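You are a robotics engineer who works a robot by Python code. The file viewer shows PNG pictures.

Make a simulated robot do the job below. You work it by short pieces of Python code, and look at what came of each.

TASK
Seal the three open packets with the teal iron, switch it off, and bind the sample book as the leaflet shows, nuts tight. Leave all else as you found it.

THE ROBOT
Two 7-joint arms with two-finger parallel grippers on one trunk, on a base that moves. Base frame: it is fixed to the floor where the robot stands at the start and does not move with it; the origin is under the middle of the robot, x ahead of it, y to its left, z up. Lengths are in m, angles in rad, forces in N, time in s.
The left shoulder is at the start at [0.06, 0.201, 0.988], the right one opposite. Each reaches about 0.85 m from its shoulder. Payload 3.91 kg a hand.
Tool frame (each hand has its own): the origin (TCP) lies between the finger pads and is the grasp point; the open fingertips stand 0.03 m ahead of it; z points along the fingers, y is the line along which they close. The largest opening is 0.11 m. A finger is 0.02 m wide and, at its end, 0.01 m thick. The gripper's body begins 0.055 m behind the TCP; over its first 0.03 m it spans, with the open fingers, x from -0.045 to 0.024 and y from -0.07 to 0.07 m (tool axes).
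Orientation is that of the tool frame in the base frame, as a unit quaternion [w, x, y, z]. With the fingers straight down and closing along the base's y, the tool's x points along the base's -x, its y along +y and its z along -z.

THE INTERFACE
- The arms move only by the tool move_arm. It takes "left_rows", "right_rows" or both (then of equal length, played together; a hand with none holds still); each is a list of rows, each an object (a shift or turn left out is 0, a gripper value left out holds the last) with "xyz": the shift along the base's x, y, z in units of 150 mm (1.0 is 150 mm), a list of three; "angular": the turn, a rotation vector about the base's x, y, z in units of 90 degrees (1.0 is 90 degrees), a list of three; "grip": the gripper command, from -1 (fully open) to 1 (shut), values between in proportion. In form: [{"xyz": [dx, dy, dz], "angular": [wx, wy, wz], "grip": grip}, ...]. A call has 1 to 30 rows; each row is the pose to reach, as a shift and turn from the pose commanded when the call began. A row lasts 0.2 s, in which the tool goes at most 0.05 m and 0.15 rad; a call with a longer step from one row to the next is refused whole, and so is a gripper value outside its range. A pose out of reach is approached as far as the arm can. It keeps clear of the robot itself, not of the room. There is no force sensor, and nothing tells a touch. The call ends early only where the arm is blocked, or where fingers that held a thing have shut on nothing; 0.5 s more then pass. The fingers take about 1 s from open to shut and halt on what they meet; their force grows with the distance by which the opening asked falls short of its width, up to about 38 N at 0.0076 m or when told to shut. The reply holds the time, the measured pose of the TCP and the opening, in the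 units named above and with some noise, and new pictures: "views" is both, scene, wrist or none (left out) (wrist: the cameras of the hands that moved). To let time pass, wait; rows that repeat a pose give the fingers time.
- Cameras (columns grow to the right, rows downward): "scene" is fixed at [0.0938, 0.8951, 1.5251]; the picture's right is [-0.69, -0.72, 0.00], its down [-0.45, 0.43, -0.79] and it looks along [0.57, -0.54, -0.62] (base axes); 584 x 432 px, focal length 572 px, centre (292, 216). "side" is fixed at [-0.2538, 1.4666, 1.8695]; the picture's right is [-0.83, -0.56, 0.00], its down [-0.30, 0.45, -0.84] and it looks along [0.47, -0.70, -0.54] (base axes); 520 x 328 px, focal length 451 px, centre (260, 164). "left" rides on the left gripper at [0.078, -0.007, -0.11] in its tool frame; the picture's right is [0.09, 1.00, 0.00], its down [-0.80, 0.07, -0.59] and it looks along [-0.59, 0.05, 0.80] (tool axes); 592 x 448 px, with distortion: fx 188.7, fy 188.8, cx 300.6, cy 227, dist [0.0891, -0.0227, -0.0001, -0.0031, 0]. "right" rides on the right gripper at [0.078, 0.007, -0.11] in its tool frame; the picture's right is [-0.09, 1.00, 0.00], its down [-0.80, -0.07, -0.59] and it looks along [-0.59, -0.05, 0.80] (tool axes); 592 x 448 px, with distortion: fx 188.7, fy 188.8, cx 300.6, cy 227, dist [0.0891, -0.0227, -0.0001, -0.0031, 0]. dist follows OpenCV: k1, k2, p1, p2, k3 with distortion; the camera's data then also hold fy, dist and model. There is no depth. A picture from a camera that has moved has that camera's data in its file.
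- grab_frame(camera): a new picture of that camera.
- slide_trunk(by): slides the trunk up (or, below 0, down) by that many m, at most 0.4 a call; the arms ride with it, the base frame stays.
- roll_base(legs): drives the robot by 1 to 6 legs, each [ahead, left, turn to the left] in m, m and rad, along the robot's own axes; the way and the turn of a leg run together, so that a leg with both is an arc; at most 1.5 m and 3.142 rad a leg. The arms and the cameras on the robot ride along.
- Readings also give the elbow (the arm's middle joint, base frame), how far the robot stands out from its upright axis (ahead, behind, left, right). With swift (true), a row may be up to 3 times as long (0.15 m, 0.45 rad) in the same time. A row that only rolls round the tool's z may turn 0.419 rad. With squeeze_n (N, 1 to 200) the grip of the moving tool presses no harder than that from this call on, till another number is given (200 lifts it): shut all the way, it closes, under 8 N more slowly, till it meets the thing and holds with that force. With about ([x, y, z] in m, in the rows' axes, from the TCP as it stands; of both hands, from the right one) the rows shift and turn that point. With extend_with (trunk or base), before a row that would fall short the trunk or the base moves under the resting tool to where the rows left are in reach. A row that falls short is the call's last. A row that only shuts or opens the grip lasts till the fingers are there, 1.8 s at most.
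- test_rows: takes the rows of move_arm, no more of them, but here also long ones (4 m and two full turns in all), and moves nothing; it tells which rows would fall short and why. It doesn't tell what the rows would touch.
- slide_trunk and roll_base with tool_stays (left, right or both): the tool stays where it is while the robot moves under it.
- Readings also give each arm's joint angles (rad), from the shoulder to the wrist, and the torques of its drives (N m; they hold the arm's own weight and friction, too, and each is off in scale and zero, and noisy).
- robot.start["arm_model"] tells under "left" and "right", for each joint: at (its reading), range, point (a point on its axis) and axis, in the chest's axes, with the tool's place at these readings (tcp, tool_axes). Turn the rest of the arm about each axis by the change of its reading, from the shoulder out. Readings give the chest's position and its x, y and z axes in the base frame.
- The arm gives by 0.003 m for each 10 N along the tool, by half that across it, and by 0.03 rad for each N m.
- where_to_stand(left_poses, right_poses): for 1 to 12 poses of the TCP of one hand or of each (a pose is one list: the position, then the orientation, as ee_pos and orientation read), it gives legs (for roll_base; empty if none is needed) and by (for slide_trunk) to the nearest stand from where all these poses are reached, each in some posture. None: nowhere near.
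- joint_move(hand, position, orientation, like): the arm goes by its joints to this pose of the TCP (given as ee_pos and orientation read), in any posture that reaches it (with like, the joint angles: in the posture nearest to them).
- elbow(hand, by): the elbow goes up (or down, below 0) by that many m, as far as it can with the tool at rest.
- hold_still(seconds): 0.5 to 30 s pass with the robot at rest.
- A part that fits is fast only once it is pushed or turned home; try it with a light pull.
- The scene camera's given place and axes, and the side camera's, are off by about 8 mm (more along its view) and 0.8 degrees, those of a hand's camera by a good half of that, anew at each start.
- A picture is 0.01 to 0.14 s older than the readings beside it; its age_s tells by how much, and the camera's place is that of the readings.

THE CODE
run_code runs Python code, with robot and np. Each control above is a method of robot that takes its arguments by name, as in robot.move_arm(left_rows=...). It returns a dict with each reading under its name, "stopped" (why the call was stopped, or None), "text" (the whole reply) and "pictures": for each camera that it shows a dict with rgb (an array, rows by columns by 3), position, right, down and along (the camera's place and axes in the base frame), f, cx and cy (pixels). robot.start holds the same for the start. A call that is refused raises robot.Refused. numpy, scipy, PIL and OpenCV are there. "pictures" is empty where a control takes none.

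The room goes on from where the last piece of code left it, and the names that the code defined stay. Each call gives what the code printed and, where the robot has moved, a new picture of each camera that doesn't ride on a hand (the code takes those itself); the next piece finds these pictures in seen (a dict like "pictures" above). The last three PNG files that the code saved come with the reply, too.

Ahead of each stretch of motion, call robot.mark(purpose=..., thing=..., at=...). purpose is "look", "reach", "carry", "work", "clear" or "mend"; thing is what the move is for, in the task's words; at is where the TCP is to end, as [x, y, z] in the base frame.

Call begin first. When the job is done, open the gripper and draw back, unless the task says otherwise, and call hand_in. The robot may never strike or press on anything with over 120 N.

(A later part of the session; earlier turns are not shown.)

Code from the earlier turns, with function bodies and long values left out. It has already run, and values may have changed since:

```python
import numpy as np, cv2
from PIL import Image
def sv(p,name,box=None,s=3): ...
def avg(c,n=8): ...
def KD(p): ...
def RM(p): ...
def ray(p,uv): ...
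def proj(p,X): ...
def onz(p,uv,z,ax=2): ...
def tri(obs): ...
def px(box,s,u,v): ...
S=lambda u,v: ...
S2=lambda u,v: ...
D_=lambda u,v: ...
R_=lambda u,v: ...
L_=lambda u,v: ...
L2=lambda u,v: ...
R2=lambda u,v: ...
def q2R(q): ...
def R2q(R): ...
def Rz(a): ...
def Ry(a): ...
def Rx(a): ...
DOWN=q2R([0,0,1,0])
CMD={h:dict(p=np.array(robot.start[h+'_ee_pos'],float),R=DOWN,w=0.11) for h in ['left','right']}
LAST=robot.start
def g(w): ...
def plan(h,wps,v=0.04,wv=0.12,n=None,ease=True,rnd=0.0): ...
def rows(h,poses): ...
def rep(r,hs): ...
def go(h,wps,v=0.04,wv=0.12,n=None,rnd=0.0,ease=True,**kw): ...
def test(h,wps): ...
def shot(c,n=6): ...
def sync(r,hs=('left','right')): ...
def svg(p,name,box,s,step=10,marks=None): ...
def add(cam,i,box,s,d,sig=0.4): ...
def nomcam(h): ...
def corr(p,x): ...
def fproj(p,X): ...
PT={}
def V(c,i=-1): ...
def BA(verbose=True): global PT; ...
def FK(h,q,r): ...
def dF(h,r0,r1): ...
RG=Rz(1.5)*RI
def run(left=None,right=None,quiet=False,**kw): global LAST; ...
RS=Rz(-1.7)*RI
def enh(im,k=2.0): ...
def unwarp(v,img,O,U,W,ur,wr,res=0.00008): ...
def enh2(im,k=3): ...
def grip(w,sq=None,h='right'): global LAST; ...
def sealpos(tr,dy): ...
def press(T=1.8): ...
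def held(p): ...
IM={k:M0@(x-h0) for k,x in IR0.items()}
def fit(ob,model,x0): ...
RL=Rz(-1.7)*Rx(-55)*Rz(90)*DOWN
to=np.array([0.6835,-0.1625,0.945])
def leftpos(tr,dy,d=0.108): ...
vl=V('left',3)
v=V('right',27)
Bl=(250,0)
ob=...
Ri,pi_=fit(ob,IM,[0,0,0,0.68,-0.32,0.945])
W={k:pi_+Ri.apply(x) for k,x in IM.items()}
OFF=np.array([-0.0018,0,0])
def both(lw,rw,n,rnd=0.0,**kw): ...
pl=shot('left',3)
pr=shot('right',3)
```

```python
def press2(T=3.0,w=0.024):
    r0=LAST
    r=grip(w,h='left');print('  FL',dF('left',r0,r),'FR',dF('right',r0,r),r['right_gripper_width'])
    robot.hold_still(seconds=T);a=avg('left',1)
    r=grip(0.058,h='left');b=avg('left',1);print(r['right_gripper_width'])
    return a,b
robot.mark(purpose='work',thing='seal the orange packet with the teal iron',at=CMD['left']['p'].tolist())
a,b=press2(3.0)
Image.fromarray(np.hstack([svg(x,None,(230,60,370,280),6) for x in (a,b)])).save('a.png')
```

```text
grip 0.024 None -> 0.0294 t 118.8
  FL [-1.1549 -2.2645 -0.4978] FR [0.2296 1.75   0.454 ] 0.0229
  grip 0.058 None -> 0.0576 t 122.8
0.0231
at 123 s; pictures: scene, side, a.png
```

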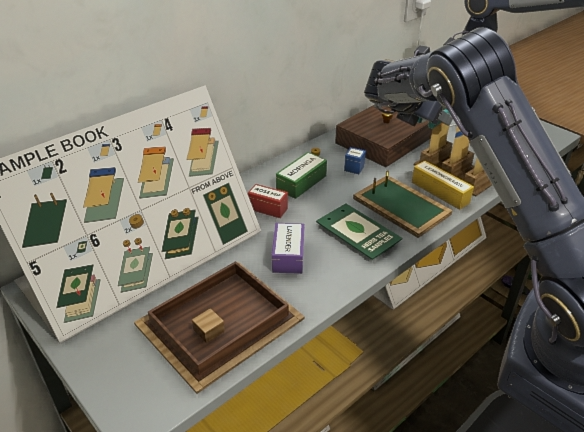

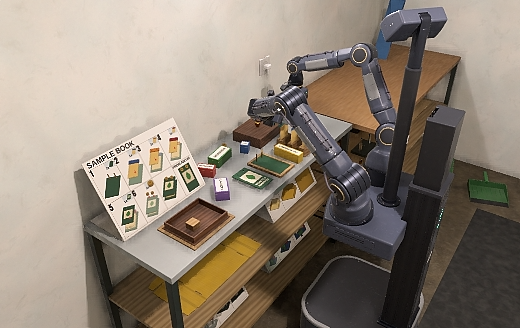

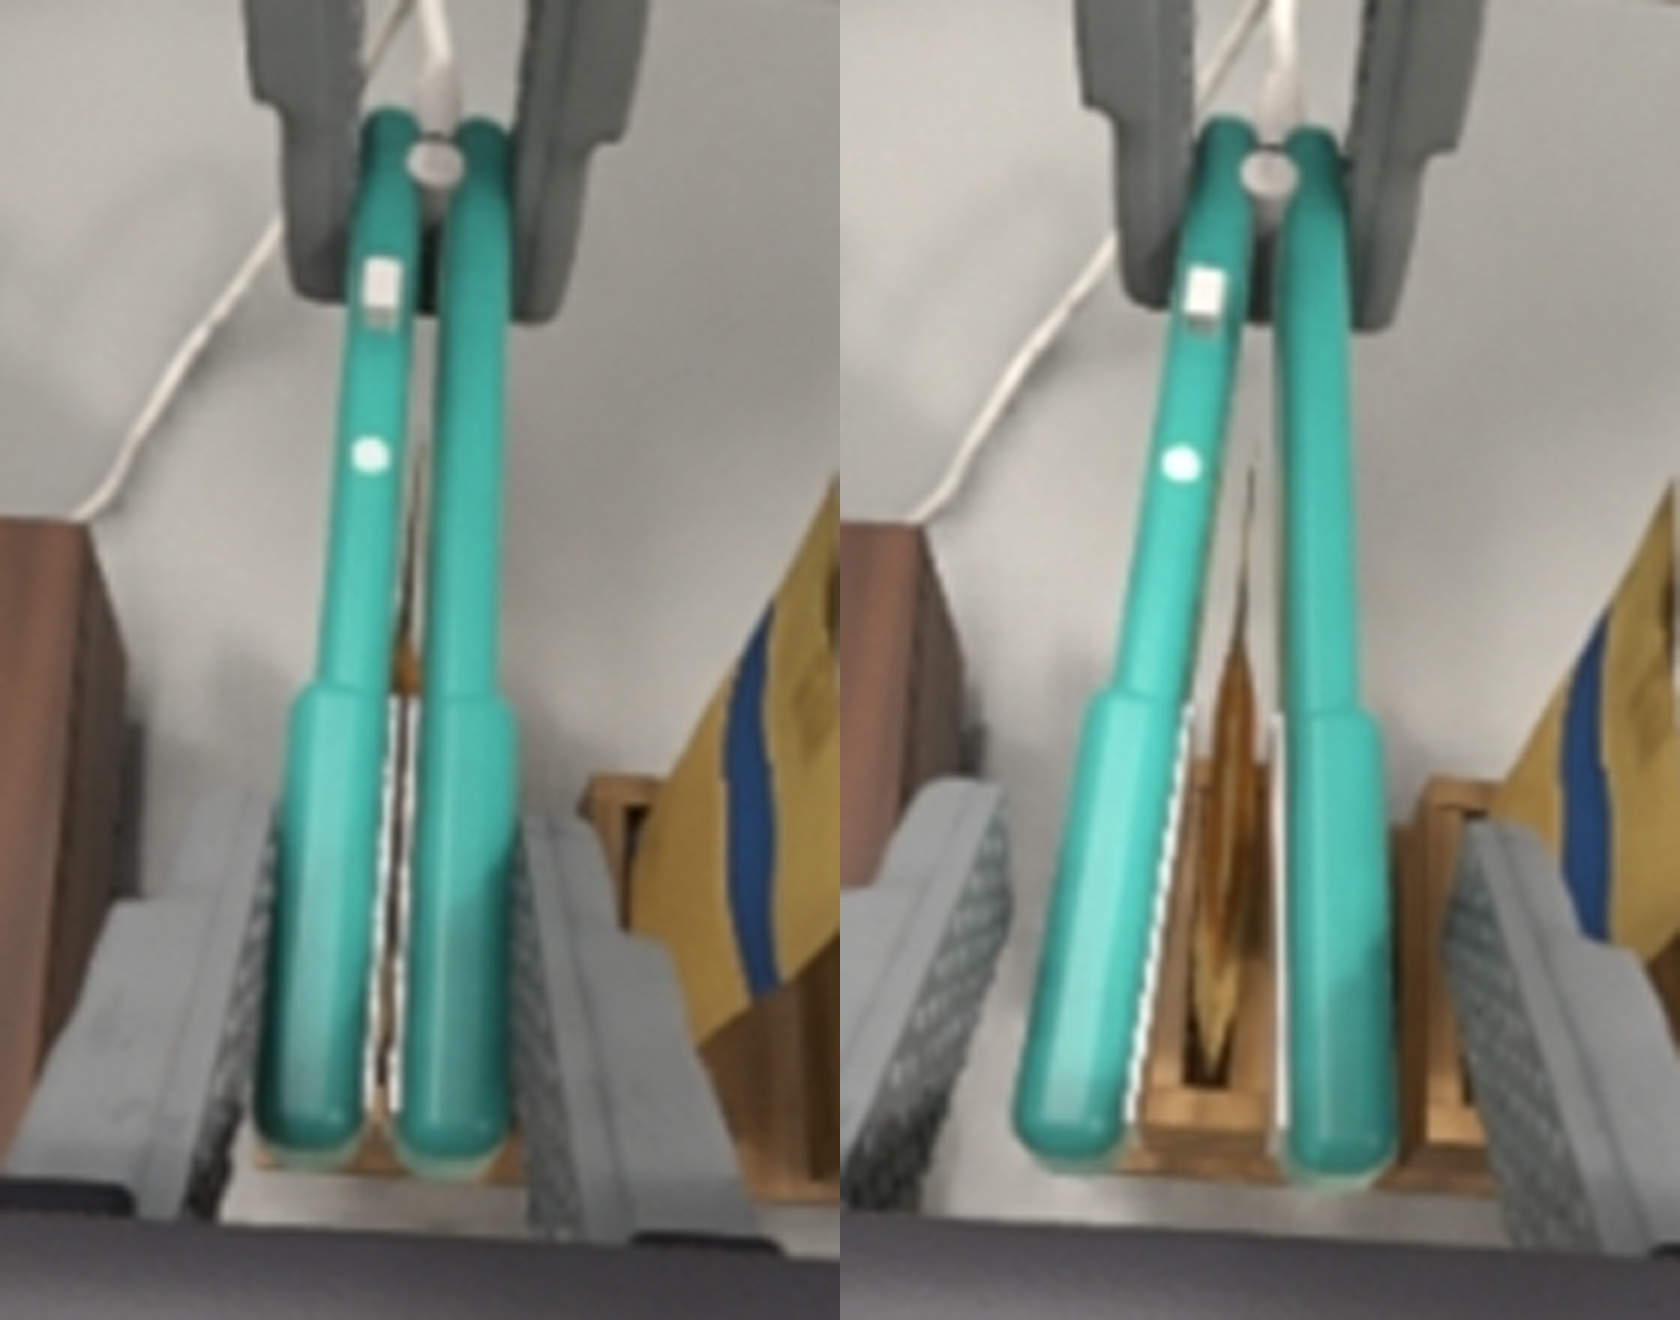

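```python
robot.mark(purpose='work',thing='seal the orange packet with the teal iron',at=(sealpos(to,-0.029)+OFF).tolist())
r=both([(leftpos(to,-0.029,0.113),RL)],[(sealpos(to,-0.029)+OFF,RS)],5)
a,b=press2(2.5)
Image.fromarray(np.hstack([svg(x,None,(230,60,370,280),5) for x in (a,b)])).save('a.png')
tb=np.array([0.6228,-0.1606,0.945])
up=np.array([0,0,0.034])
l0,r0_=CMD['left']['p'].copy(),CMD['right']['p'].copy()
l1,r1=leftpos(tb,-0.023,0.11),sealpos(tb,-0.023)+OFF
robot.mark(purpose='carry',thing='teal iron to the blue packet',at=r1.tolist())
r=both([(l0+up,RL),(l1+up,RL),(l1+up*0.8,RL)],[(r0_+up,RS),(r1+up,RS),(r1+up*0.8,RS)],8,rnd=0.25)
pl=shot('left',6);pr=shot('right',6)
svg(pl,'b.png',(160,40,460,280),6)
```

```text
t 124.3 stopped None
left cmd [ 0.6841 -0.1435  0.9495] meas [ 0.6825 -0.1421  0.95  ] rot err [ 0.0092 -0.0025  0.0038] w 0.0576
   q [-0.466  1.018 -0.01   1.159  0.768  0.853  1.517] tau [ -7.17 -22.83   2.1   -5.95   0.5    0.02  -0.17]
right cmd [ 0.6781 -0.284   0.9565] meas [ 0.68   -0.2854  0.956 ] rot err [-0.0042  0.0015 -0.0014] w 0.0231
   q [ 0.04   0.565 -0.161  1.253 -0.276  1.276  1.506] tau [ -6.08 -13.5    1.7   -6.24   0.01   0.01   0.02]
  grip 0.024 None -> 0.0292 t 125.7
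  FL [-1.6822 -1.6068 -0.6016] FR [1.1818 0.2457 0.1636] 0.0228
  grip 0.058 None -> 0.0586 t 129.2
0.0229
t 131.2 stopped None
left cmd [ 0.6235 -0.1386  0.9767] meas [ 0.6222 -0.1371  0.9777] rot err [-0.0003 -0.003   0.0025] w 0.0586
   q [-0.504  0.843  0.03   1.417  0.803  0.747  1.494] tau [ -6.69 -19.6    2.01  -6.3    0.34   0.27  -0.09]
right cmd [ 0.6175 -0.2761  0.9837] meas [ 0.6195 -0.2769  0.9831] rot err [-0.0042  0.0015 -0.0014] w 0.0229
   q [-0.014  0.367 -0.175  1.477 -0.304  1.264  1.546] tau [ -4.56 -10.46   1.95  -6.53   0.17   0.13  -0.04]
left view 5 [ 0.6307 -0.0936  1.1049]
right view 29 [ 0.6284 -0.1985  1.0938]
at 131 s; pictures: scene, side, a.png, b.png
```

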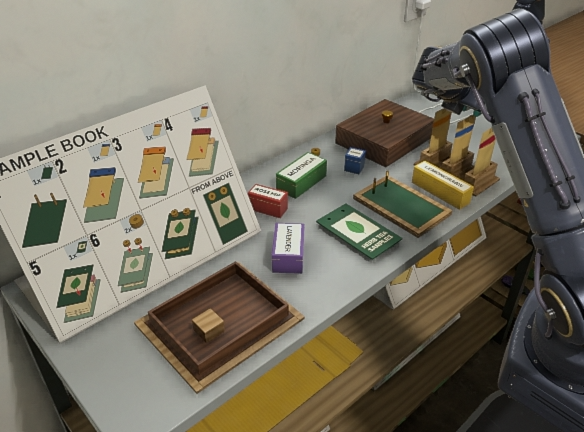

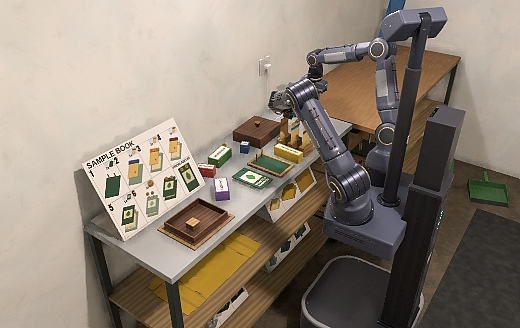

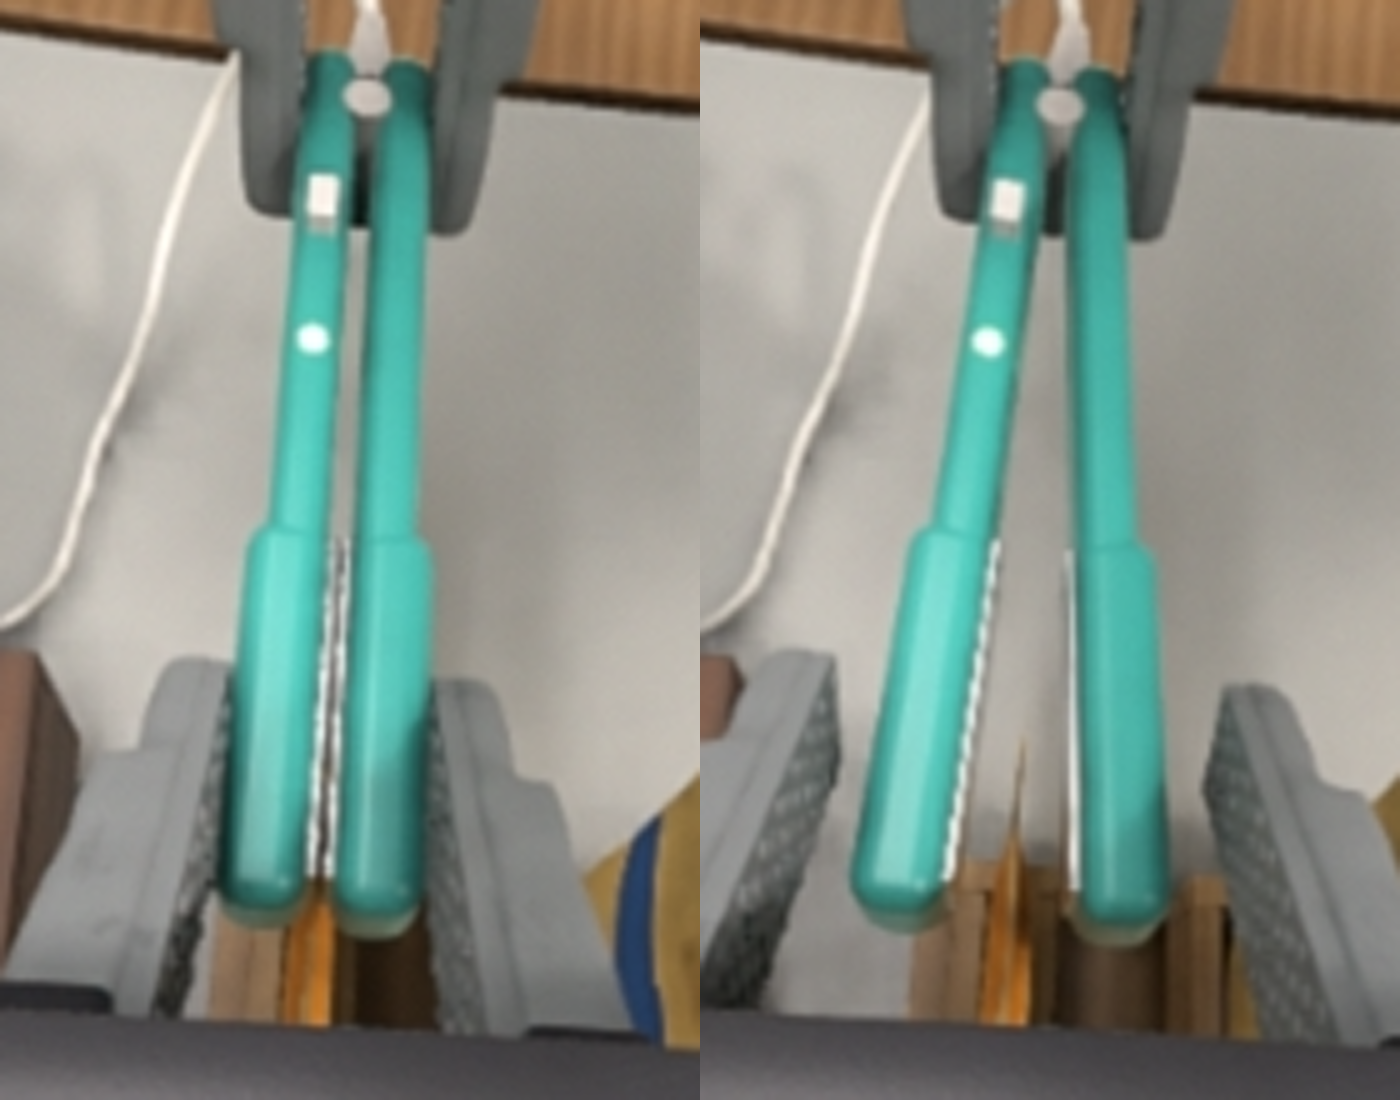

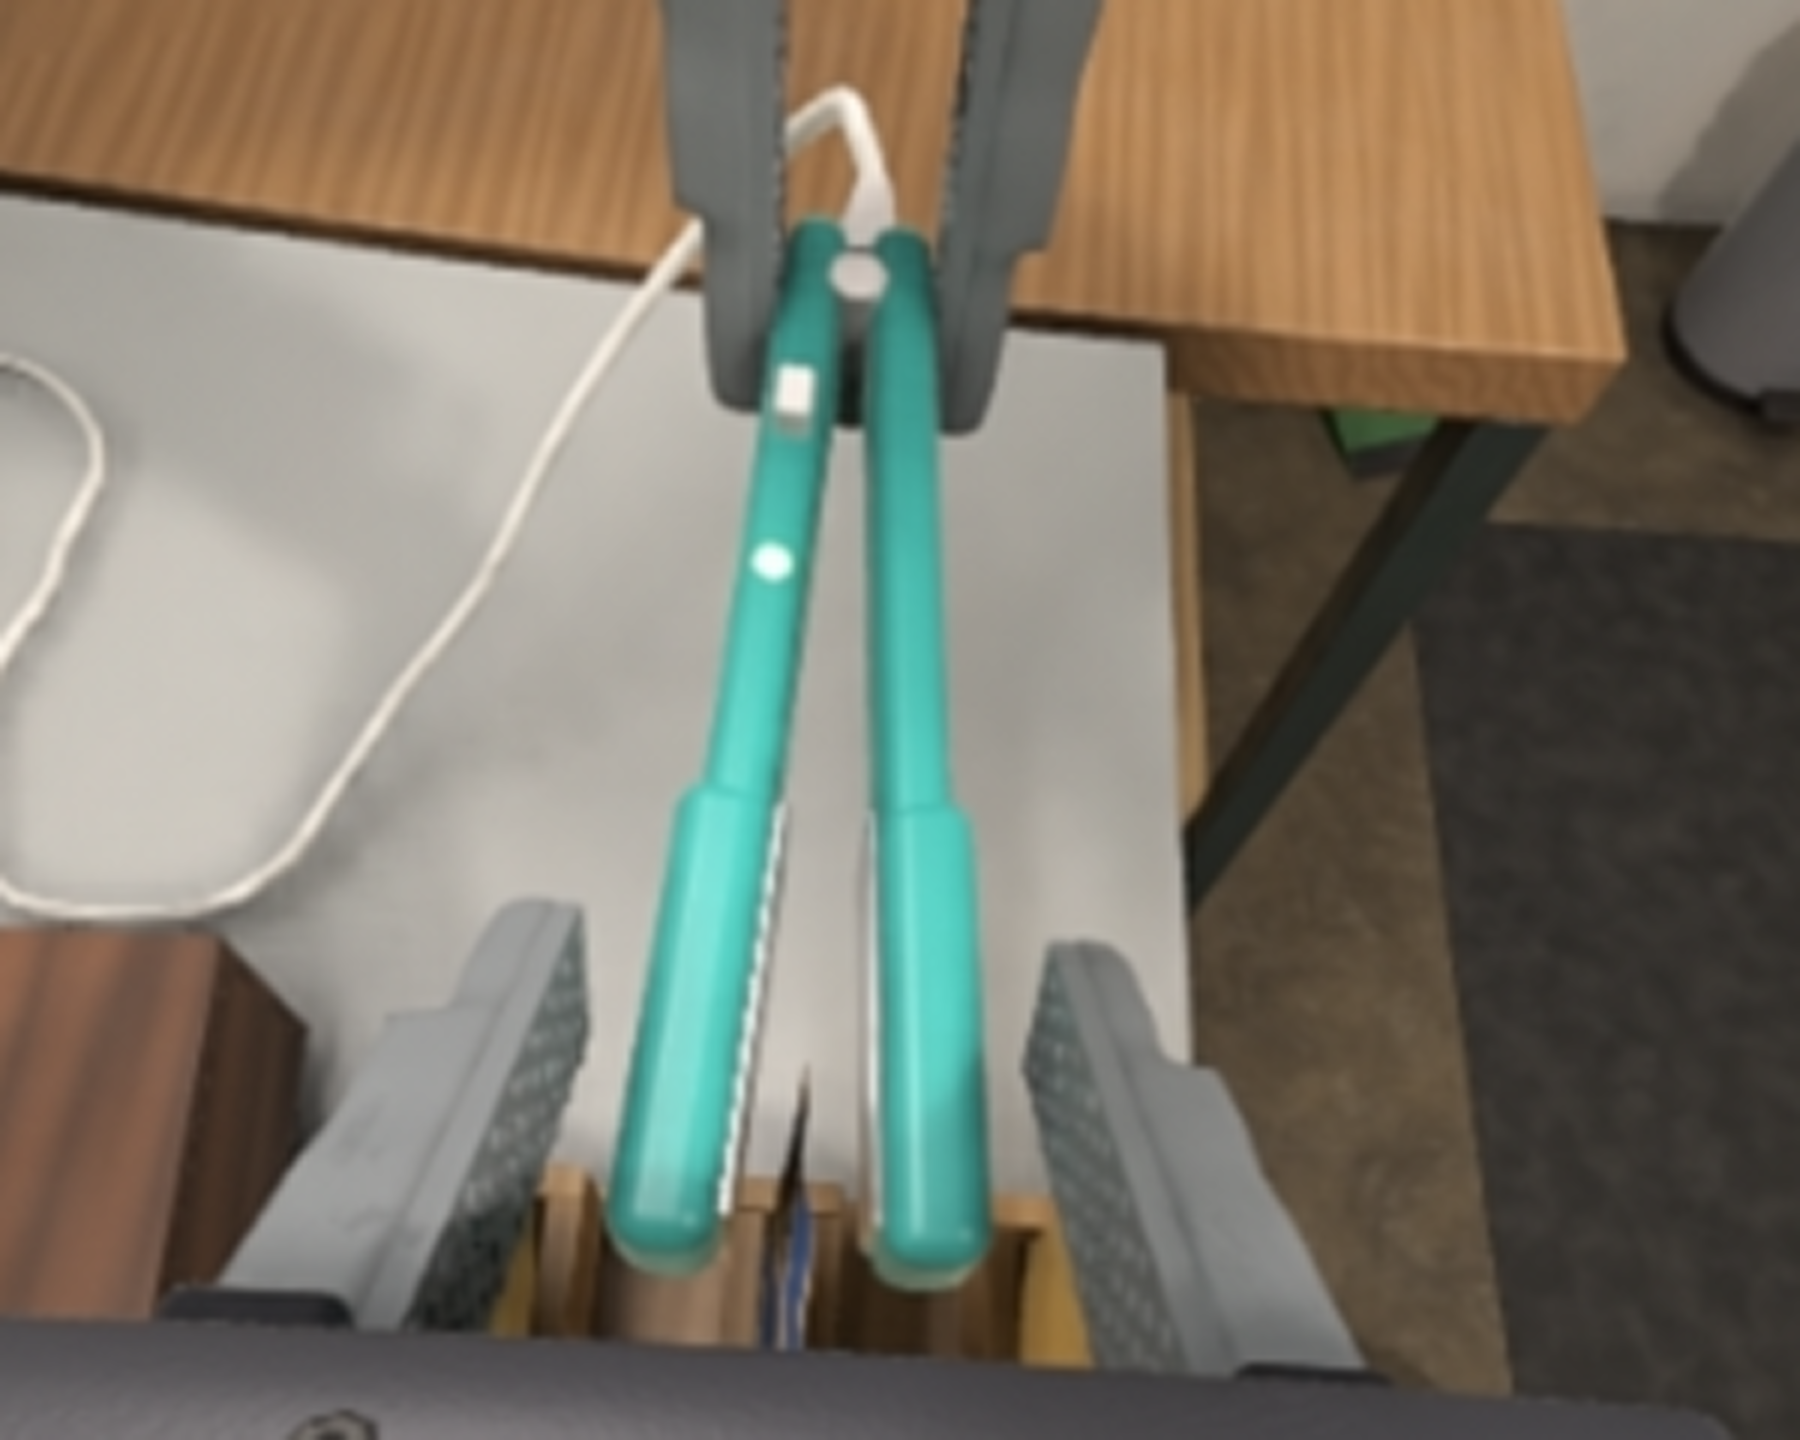

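```python
ps=avg('scene',10);svg(ps,'c.png',(420,90,520,160),14)
r=both([(l1,RL)],[(r1,RS)],3)
robot.mark(purpose='work',thing='seal the blue packet with the teal iron',at=l1.tolist())
a,b=press2(3.3)
Image.fromarray(np.hstack([svg(x,None,(230,60,370,280),5) for x in (a,b)])).save('a.png')
```

```text
t 132.3 stopped None
left cmd [ 0.6235 -0.1386  0.9495] meas [ 0.6224 -0.1374  0.9499] rot err [ 0.0004 -0.0011 -0.    ] w 0.0586
   q [-0.469  0.885  0.056  1.443  0.829  0.702  1.421] tau [ -7.01 -19.51   2.08  -6.07   0.34   0.23  -0.12]
right cmd [ 0.6175 -0.2761  0.9565] meas [ 0.6192 -0.2747  0.9556] rot err [-0.0042  0.0015 -0.0014] w 0.0229
   q [ 0.002  0.394 -0.182  1.527 -0.304  1.182  1.548] tau [ -4.94 -11.71   2.11  -6.33   0.09   0.07   0.03]
  grip 0.024 None -> 0.0296 t 133.8
  FL [-2.1091 -0.9977  0.5455] FR [ 0.4651  1.8955 -1.6052] 0.0228
  grip 0.058 None -> 0.0585 t 138.0
0.023
at 138 s; pictures: scene, side, c.png, a.png
```

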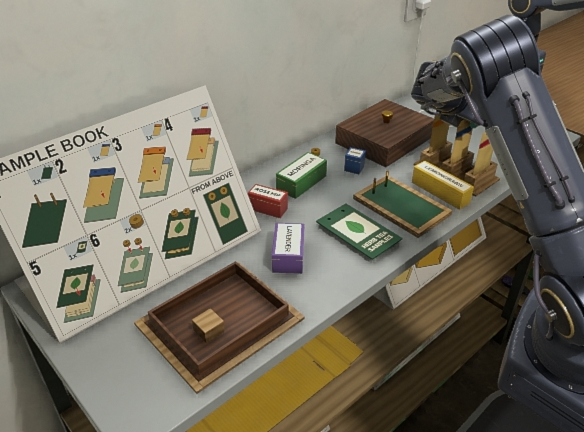

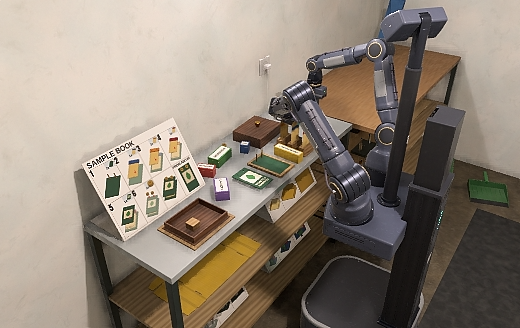

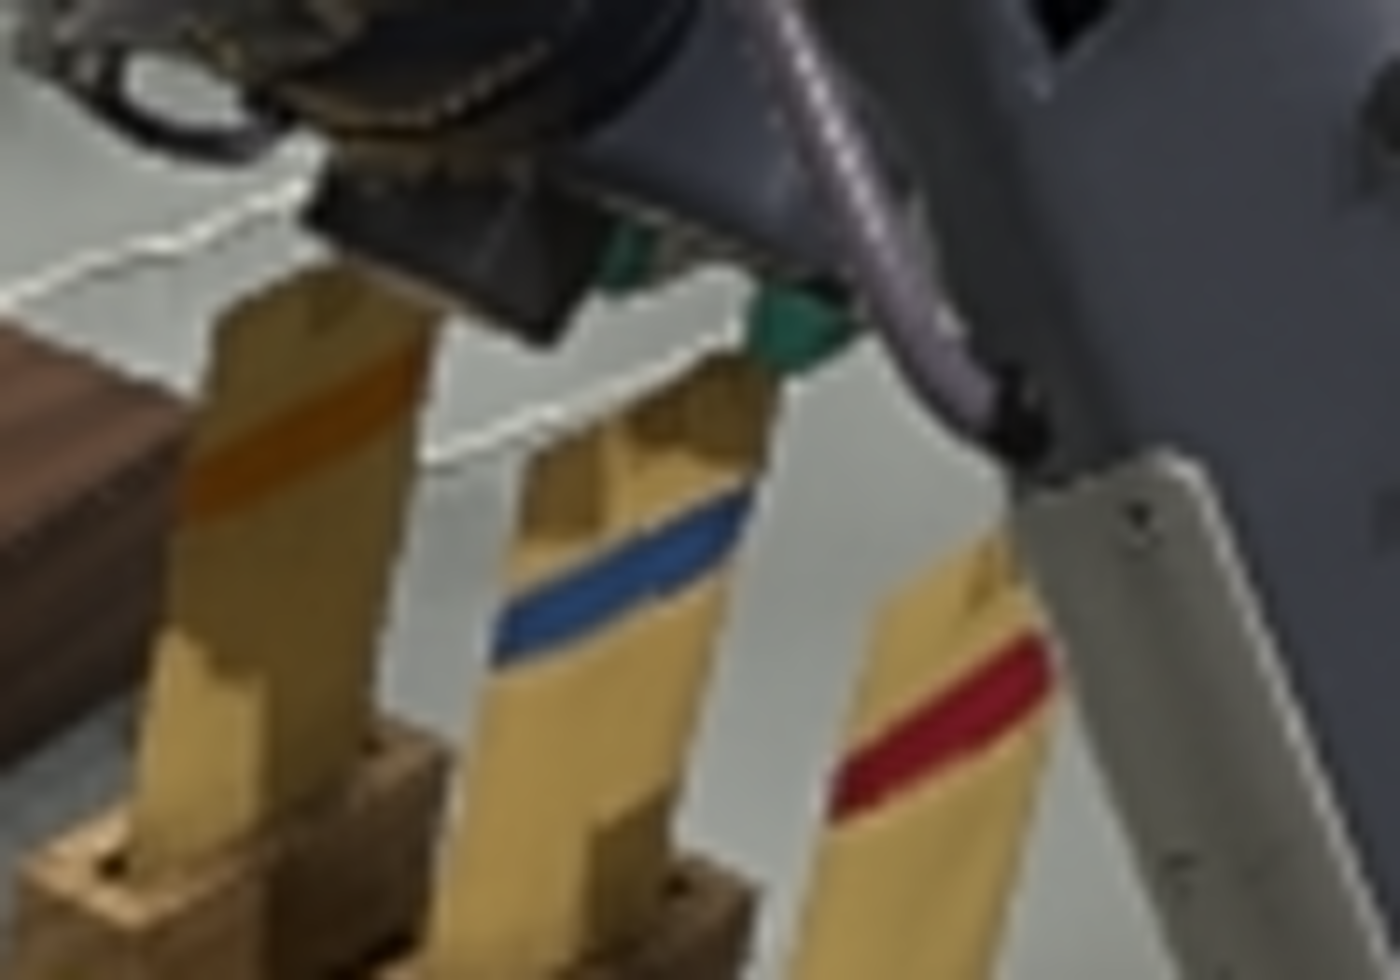

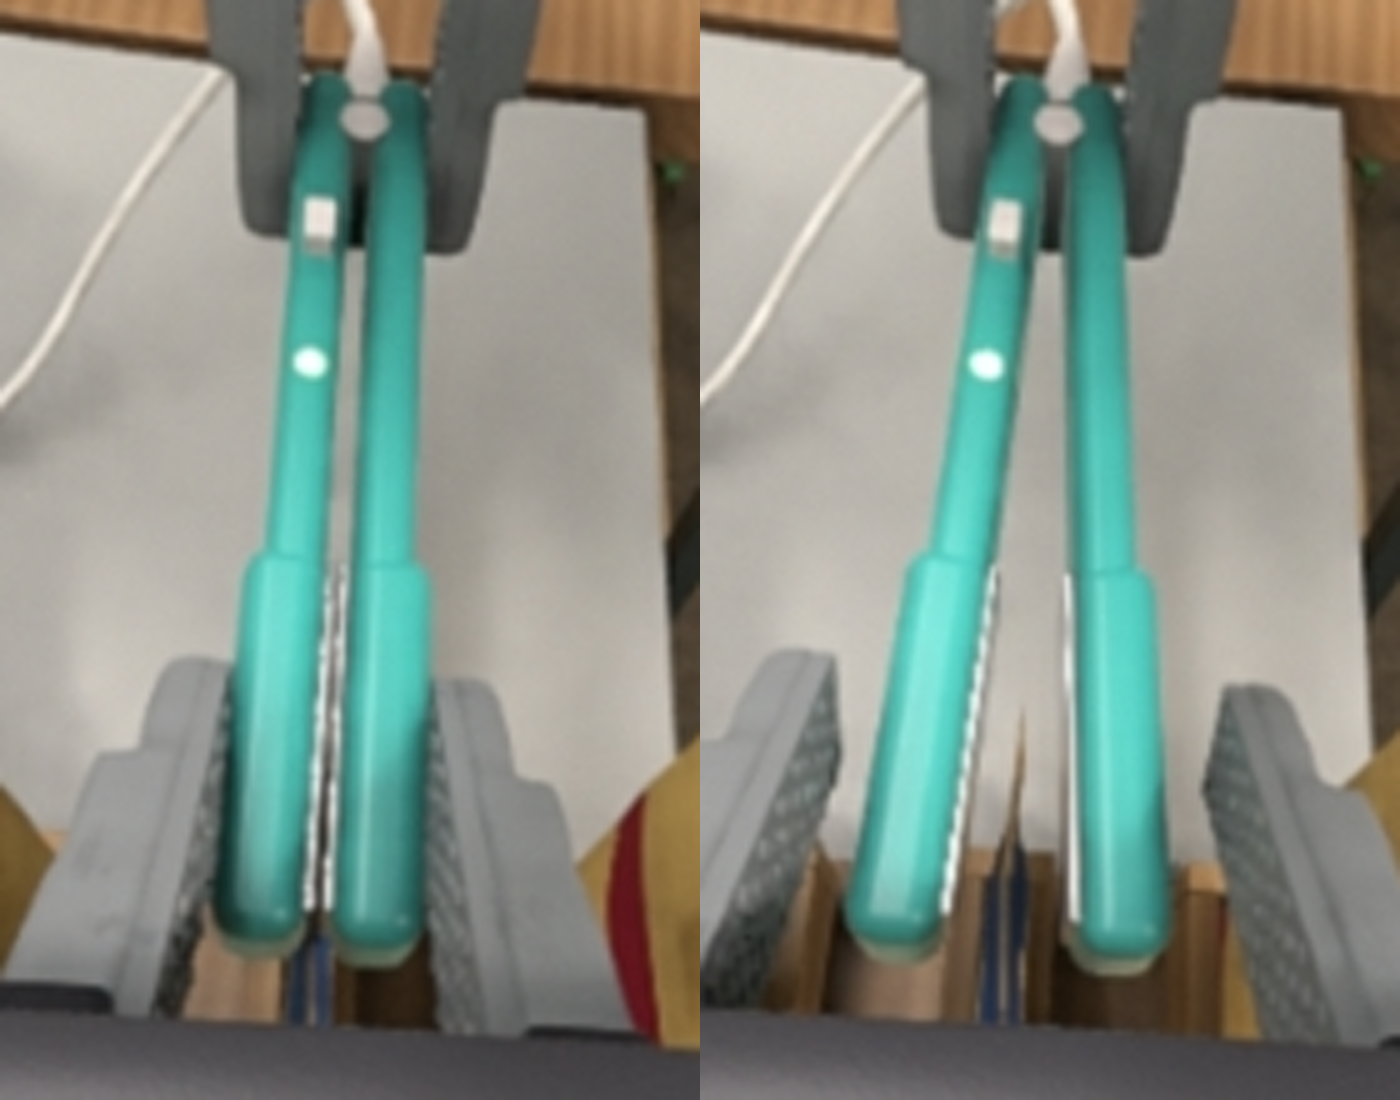

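```python
tr=np.array([0.5627,-0.1594,0.945])
l0,r0_=CMD['left']['p'].copy(),CMD['right']['p'].copy()
l1,r1=leftpos(tr,0.032,0.108),sealpos(tr,0.032)+OFF
robot.mark(purpose='carry',thing='teal iron to the red packet',at=r1.tolist())
r=both([(l0+up,RL),(l1+up,RL),(l1+up*0.8,RL)],[(r0_+up,RS),(r1+up,RS),(r1+up*0.8,RS)],8,rnd=0.25)
pl=shot('left',8);pr=shot('right',8)
svg(pl,'a.png',(100,100,400,280),6);svg(pr,'b.png',(240,0,560,200),5)
```

```text
t 140.1 stopped None
left cmd [ 0.5649 -0.0844  0.9767] meas [ 0.5642 -0.0829  0.9765] rot err [ 0.0028 -0.0037  0.0013] w 0.0585
   q [-0.424  0.648  0.084  1.74   0.866  0.668  1.351] tau [ -6.22 -16.2    2.05  -5.8    0.28   0.43  -0.05]
right cmd [ 0.5591 -0.2199  0.9837] meas [ 0.559  -0.2189  0.9836] rot err [-0.0042  0.0043 -0.0014] w 0.023
   q [-0.141  0.211 -0.148  1.751 -0.347  1.204  1.731] tau [-3.62 -7.76  2.33 -6.53  0.19 -0.02 -0.06]
left view 6 [ 0.5721 -0.0372  1.1042]
right view 30 [ 0.5685 -0.1416  1.0941]
at 140 s; pictures: scene, side, a.png, b.png
```

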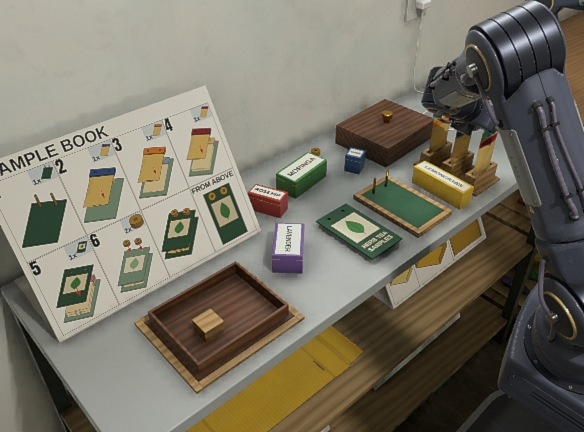

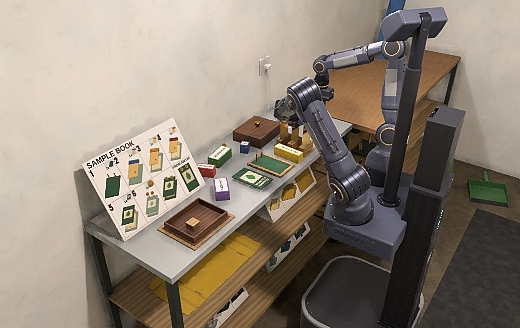

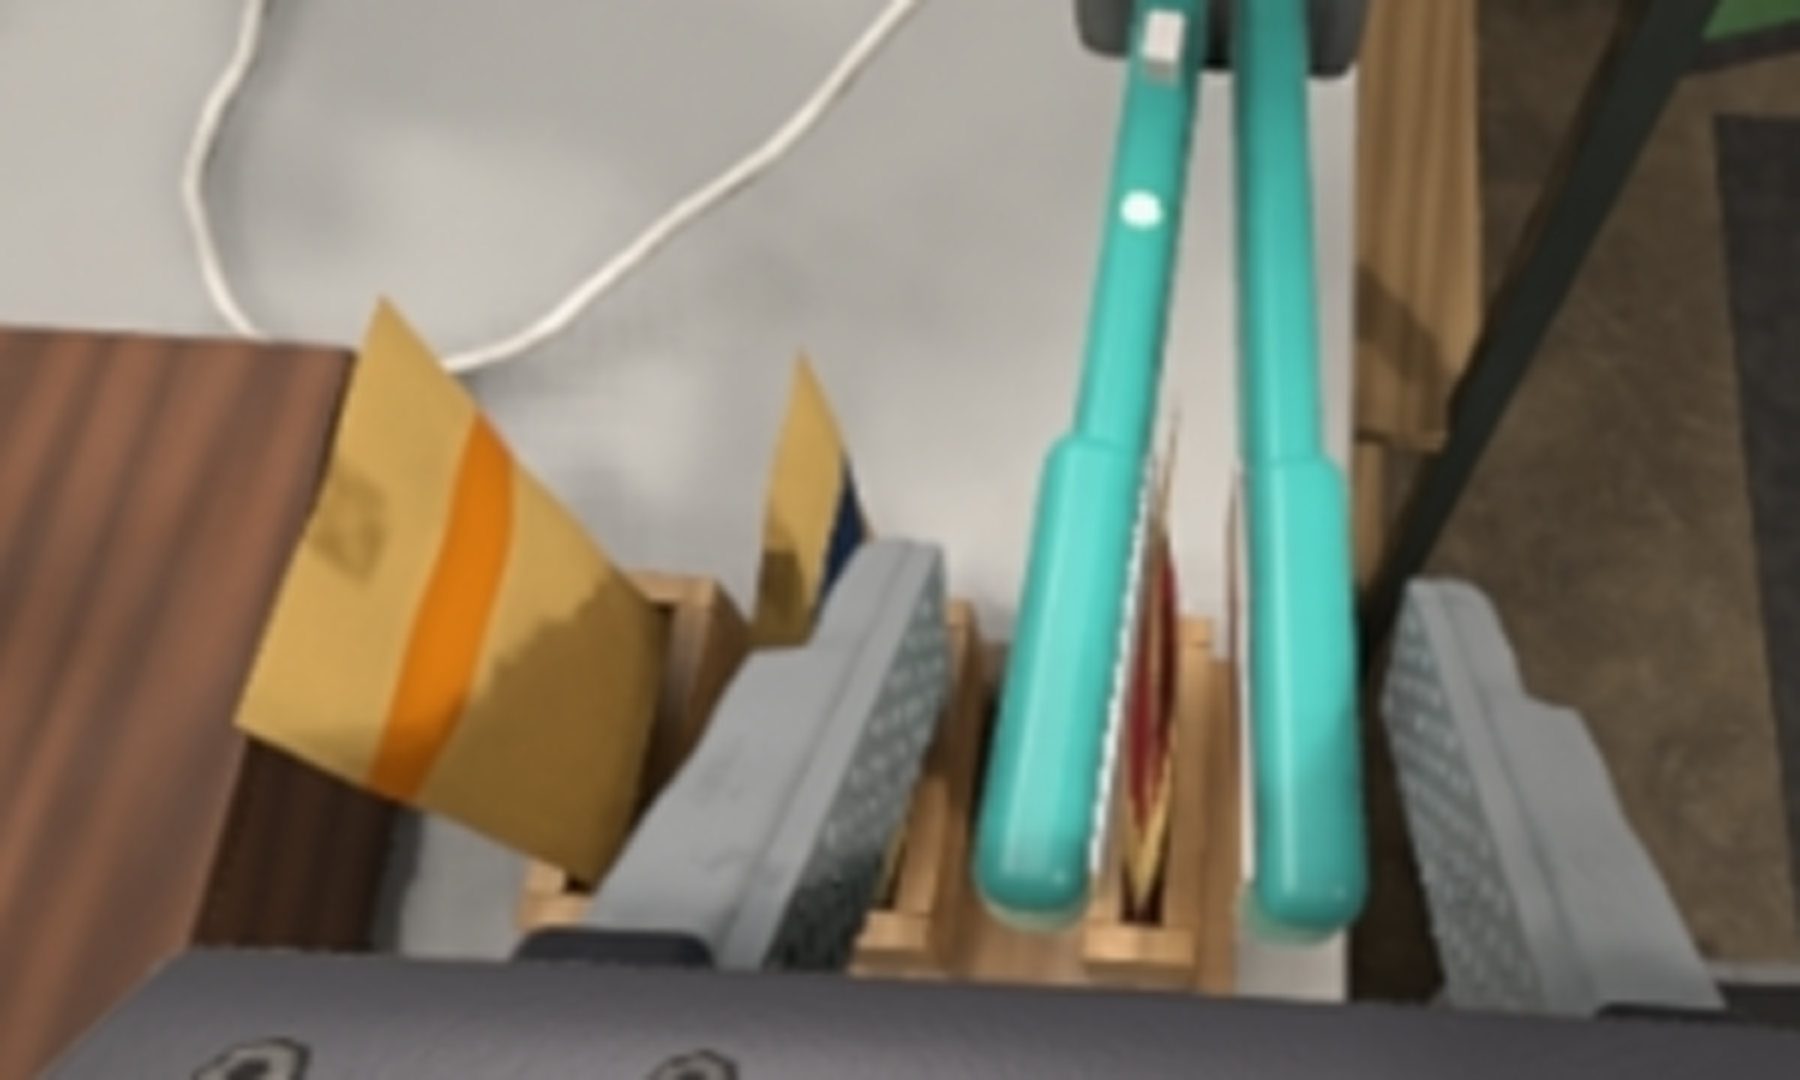

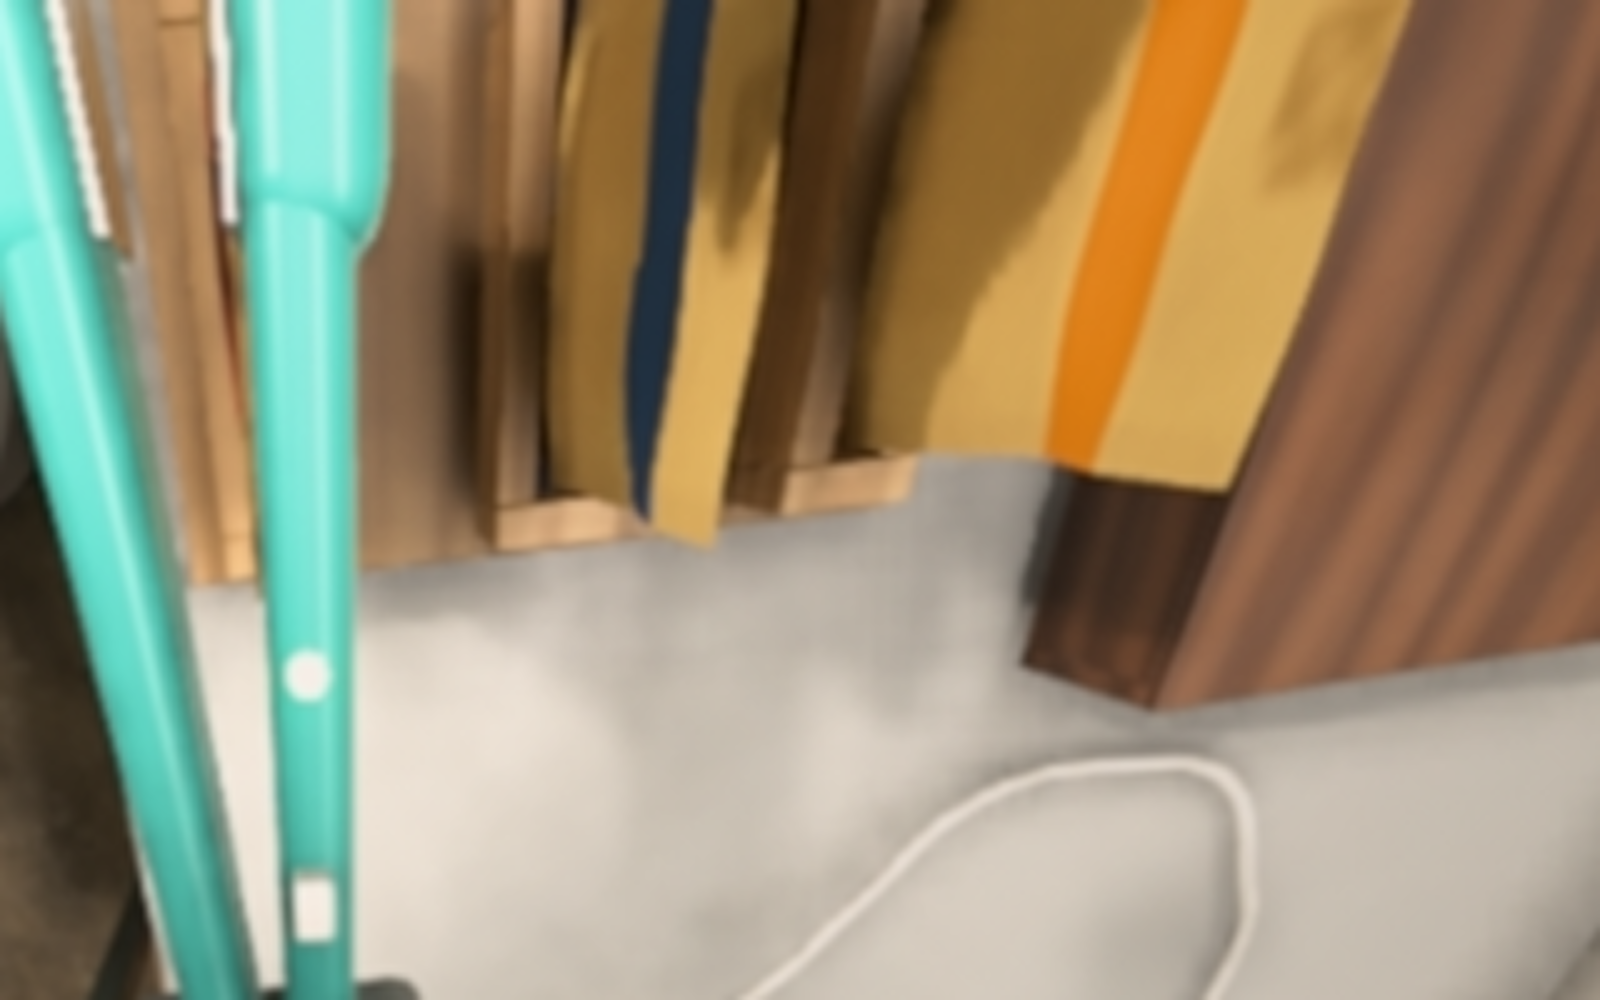

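```python
OFF=np.array([-0.0003,0,0])
r=both([(l1+[0.0004,0,0],RL)],[(sealpos(tr,0.032)+OFF,RS)],3)
robot.mark(purpose='work',thing='seal the red packet with the teal iron',at=l1.tolist())
a,b=press2(2.5)
robot.mark(purpose='work',thing='seal the red packet with the teal iron',at=leftpos(tr,-0.023,0.11).tolist())
r=both([(leftpos(tr,-0.023,0.11)+[0.0004,0,0],RL)],[(sealpos(tr,-0.023)+OFF,RS)],4)
a2,b2=press2(2.0)
Image.fromarray(np.hstack([svg(x,None,(250,60,350,280),4) for x in (a,b,a2,b2)])).save('a.png')
```

```text
t 141.2 stopped None
left cmd [ 0.5653 -0.0844  0.9495] meas [ 0.565  -0.0832  0.9507] rot err [ 0.0067 -0.0037  0.0013] w 0.0585
   q [-0.384  0.695  0.112  1.765  0.906  0.621  1.264] tau [ -5.65 -17.23   2.47  -4.92   0.37   0.3   -0.16]
right cmd [ 0.5606 -0.2199  0.9565] meas [ 0.5612 -0.2199  0.9558] rot err [-0.0042  0.0043 -0.0014] w 0.023
   q [-0.122  0.25  -0.161  1.794 -0.353  1.117  1.731] tau [-3.86 -8.85  2.29 -5.64  0.09 -0.02 -0.04]
  grip 0.024 None -> 0.0298 t 142.6
  FL [-1.3838 -2.9386 -0.1236] FR [ 0.836   1.7584 -0.3708] 0.0226
  grip 0.058 None -> 0.0577 t 146.1
0.0232
t 147.5 stopped None
left cmd [ 0.5638 -0.1374  0.9495] meas [ 0.5625 -0.1362  0.9501] rot err [ 0.0048 -0.0018  0.0019] w 0.0577
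   q [-0.485  0.784  0.119  1.669  0.911  0.565  1.342] tau [ -5.82 -17.97   2.45  -5.13   0.33   0.26  -0.18]
right cmd [ 0.5589 -0.2749  0.9565] meas [ 0.5585 -0.2738  0.9566] rot err [-0.0028  0.     -0.0014] w 0.0232
   q [-0.021  0.232 -0.209  1.749 -0.335  1.122  1.566] tau [-4.02 -8.84  2.15 -5.9   0.02  0.05  0.02]
  grip 0.024 None -> 0.0293 t 149.0
  FL [ 0.9849 -2.5501 -0.7323] FR [ 1.1675  1.0849 -1.2666] 0.0231
  grip 0.058 None -> 0.0582 t 152.2
0.0229
at 152 s; pictures: scene, side, a.png
```

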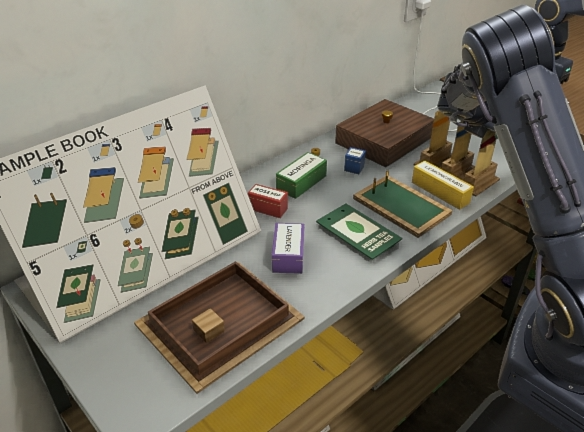

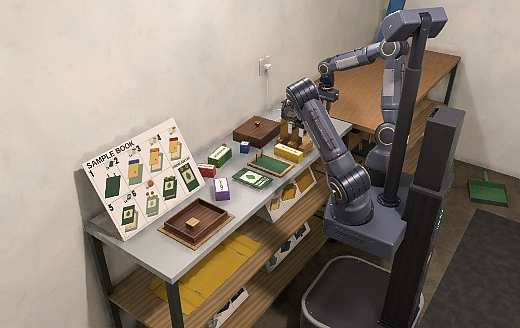

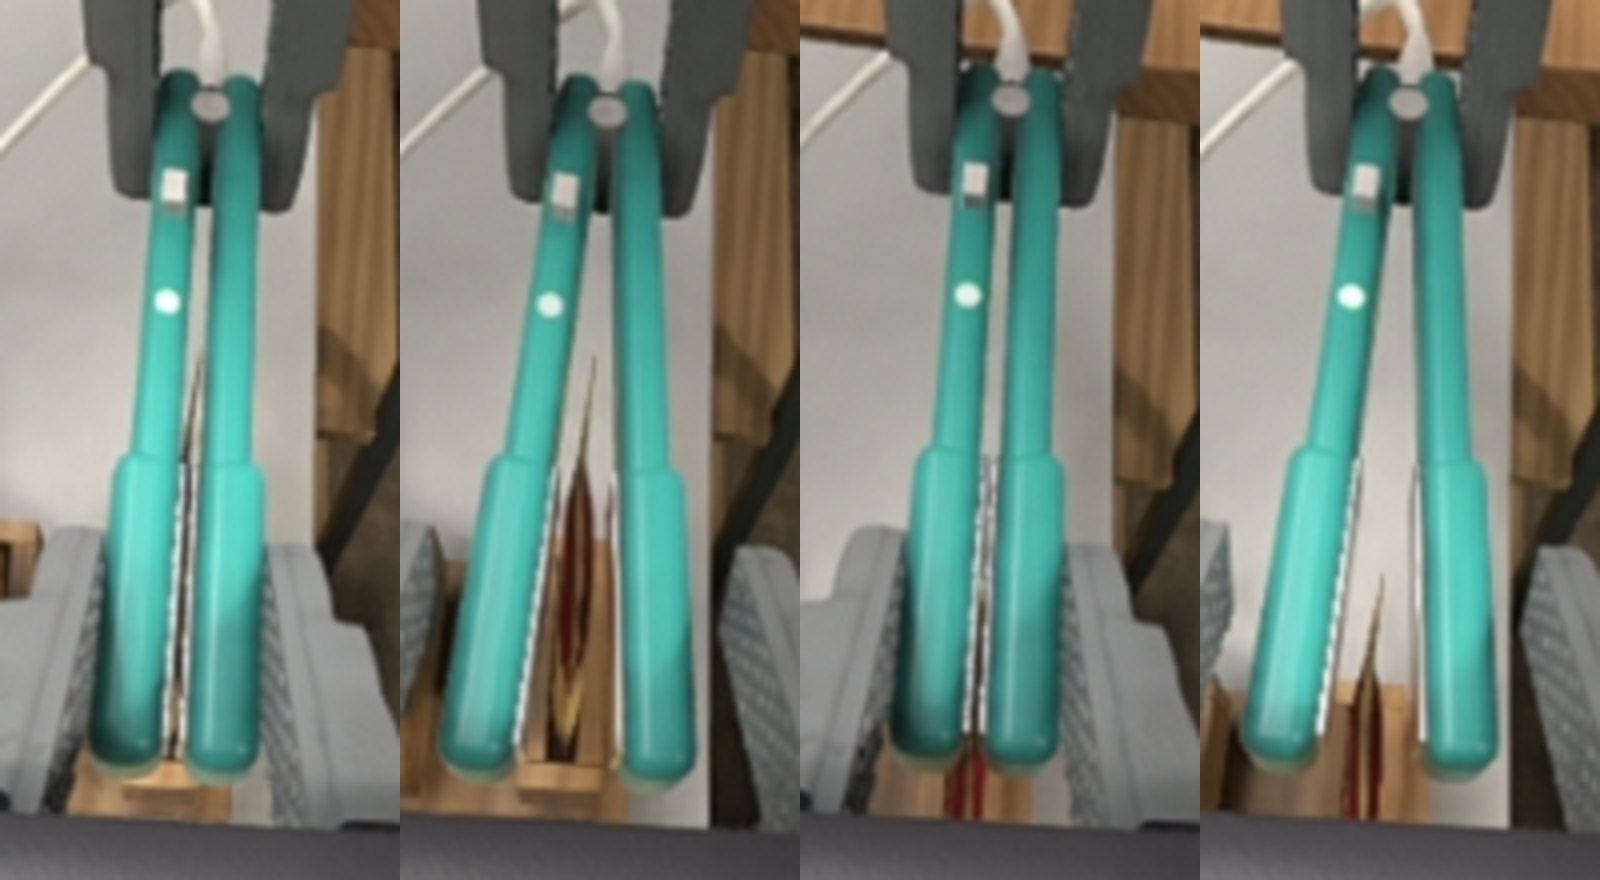

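```python
RP=Rz(-1.7)*Ry(-40)*DOWN
print(RP.apply([0,0,1]))
def gpos(k,v=0.036):
    c=(PT[k+'TL']+PT[k+'TR'])/2;c[2]=0.945-v;return c-RP.apply([0,0,0.025])
lp=gpos('b')-RP.apply([0,0,0.085])+[0,0,0.01]
IP=np.array([0.5855,-0.402,0.8335])
robot.mark(purpose='carry',thing='teal iron back to its place',at=IP.tolist())
l0,r0_=CMD['left']['p'].copy(),CMD['right']['p'].copy()
pL=plan('left',[(l0+[0,0.004,0.042],RL),(lp,RP,0.092)],v=0.014,wv=0.13,n=18,rnd=0.6)
pR=plan('right',[(r0_+[-0.001,-0.05,0.002],RS),(IP+[0,0,0.04],RG),(IP+[0,0,0.014],RG)],v=0.02,n=18,rnd=0.8)
r=run(left=pL,right=pR)
pl=shot('left',8);pr=shot('right',2);ps=avg('scene',6)
sv(pl,'a.png',s=3);sv(pr,'b.png',s=2)
```

```text
[ 0.6425 -0.0191 -0.766 ]
t 156.2 stopped None
left cmd [ 0.5535 -0.1237  1.0033] meas [ 0.5511 -0.1223  1.0045] rot err [-0.0018 -0.006  -0.0007] w 0.0912
   q [-1.403  0.812 -0.496  1.557 -0.572  0.796  1.304] tau [ -3.63 -15.48  -1.59  -6.63  -0.42  -0.11  -0.06]
right cmd [ 0.5855 -0.402   0.8475] meas [ 0.5869 -0.4027  0.8476] rot err [-0.0001  0.0057 -0.0036] w 0.0229
   q [ 0.339  0.525 -0.234  1.545 -0.239  0.918  1.15 ] tau [ -5.22 -13.85   1.58  -5.55   0.04   0.1    0.  ]
left view 7 [ 0.4203 -0.125   1.0391]
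right view 31 [ 0.5915 -0.3249  0.9574]
at 156 s; pictures: scene, side, a.png, b.png
```

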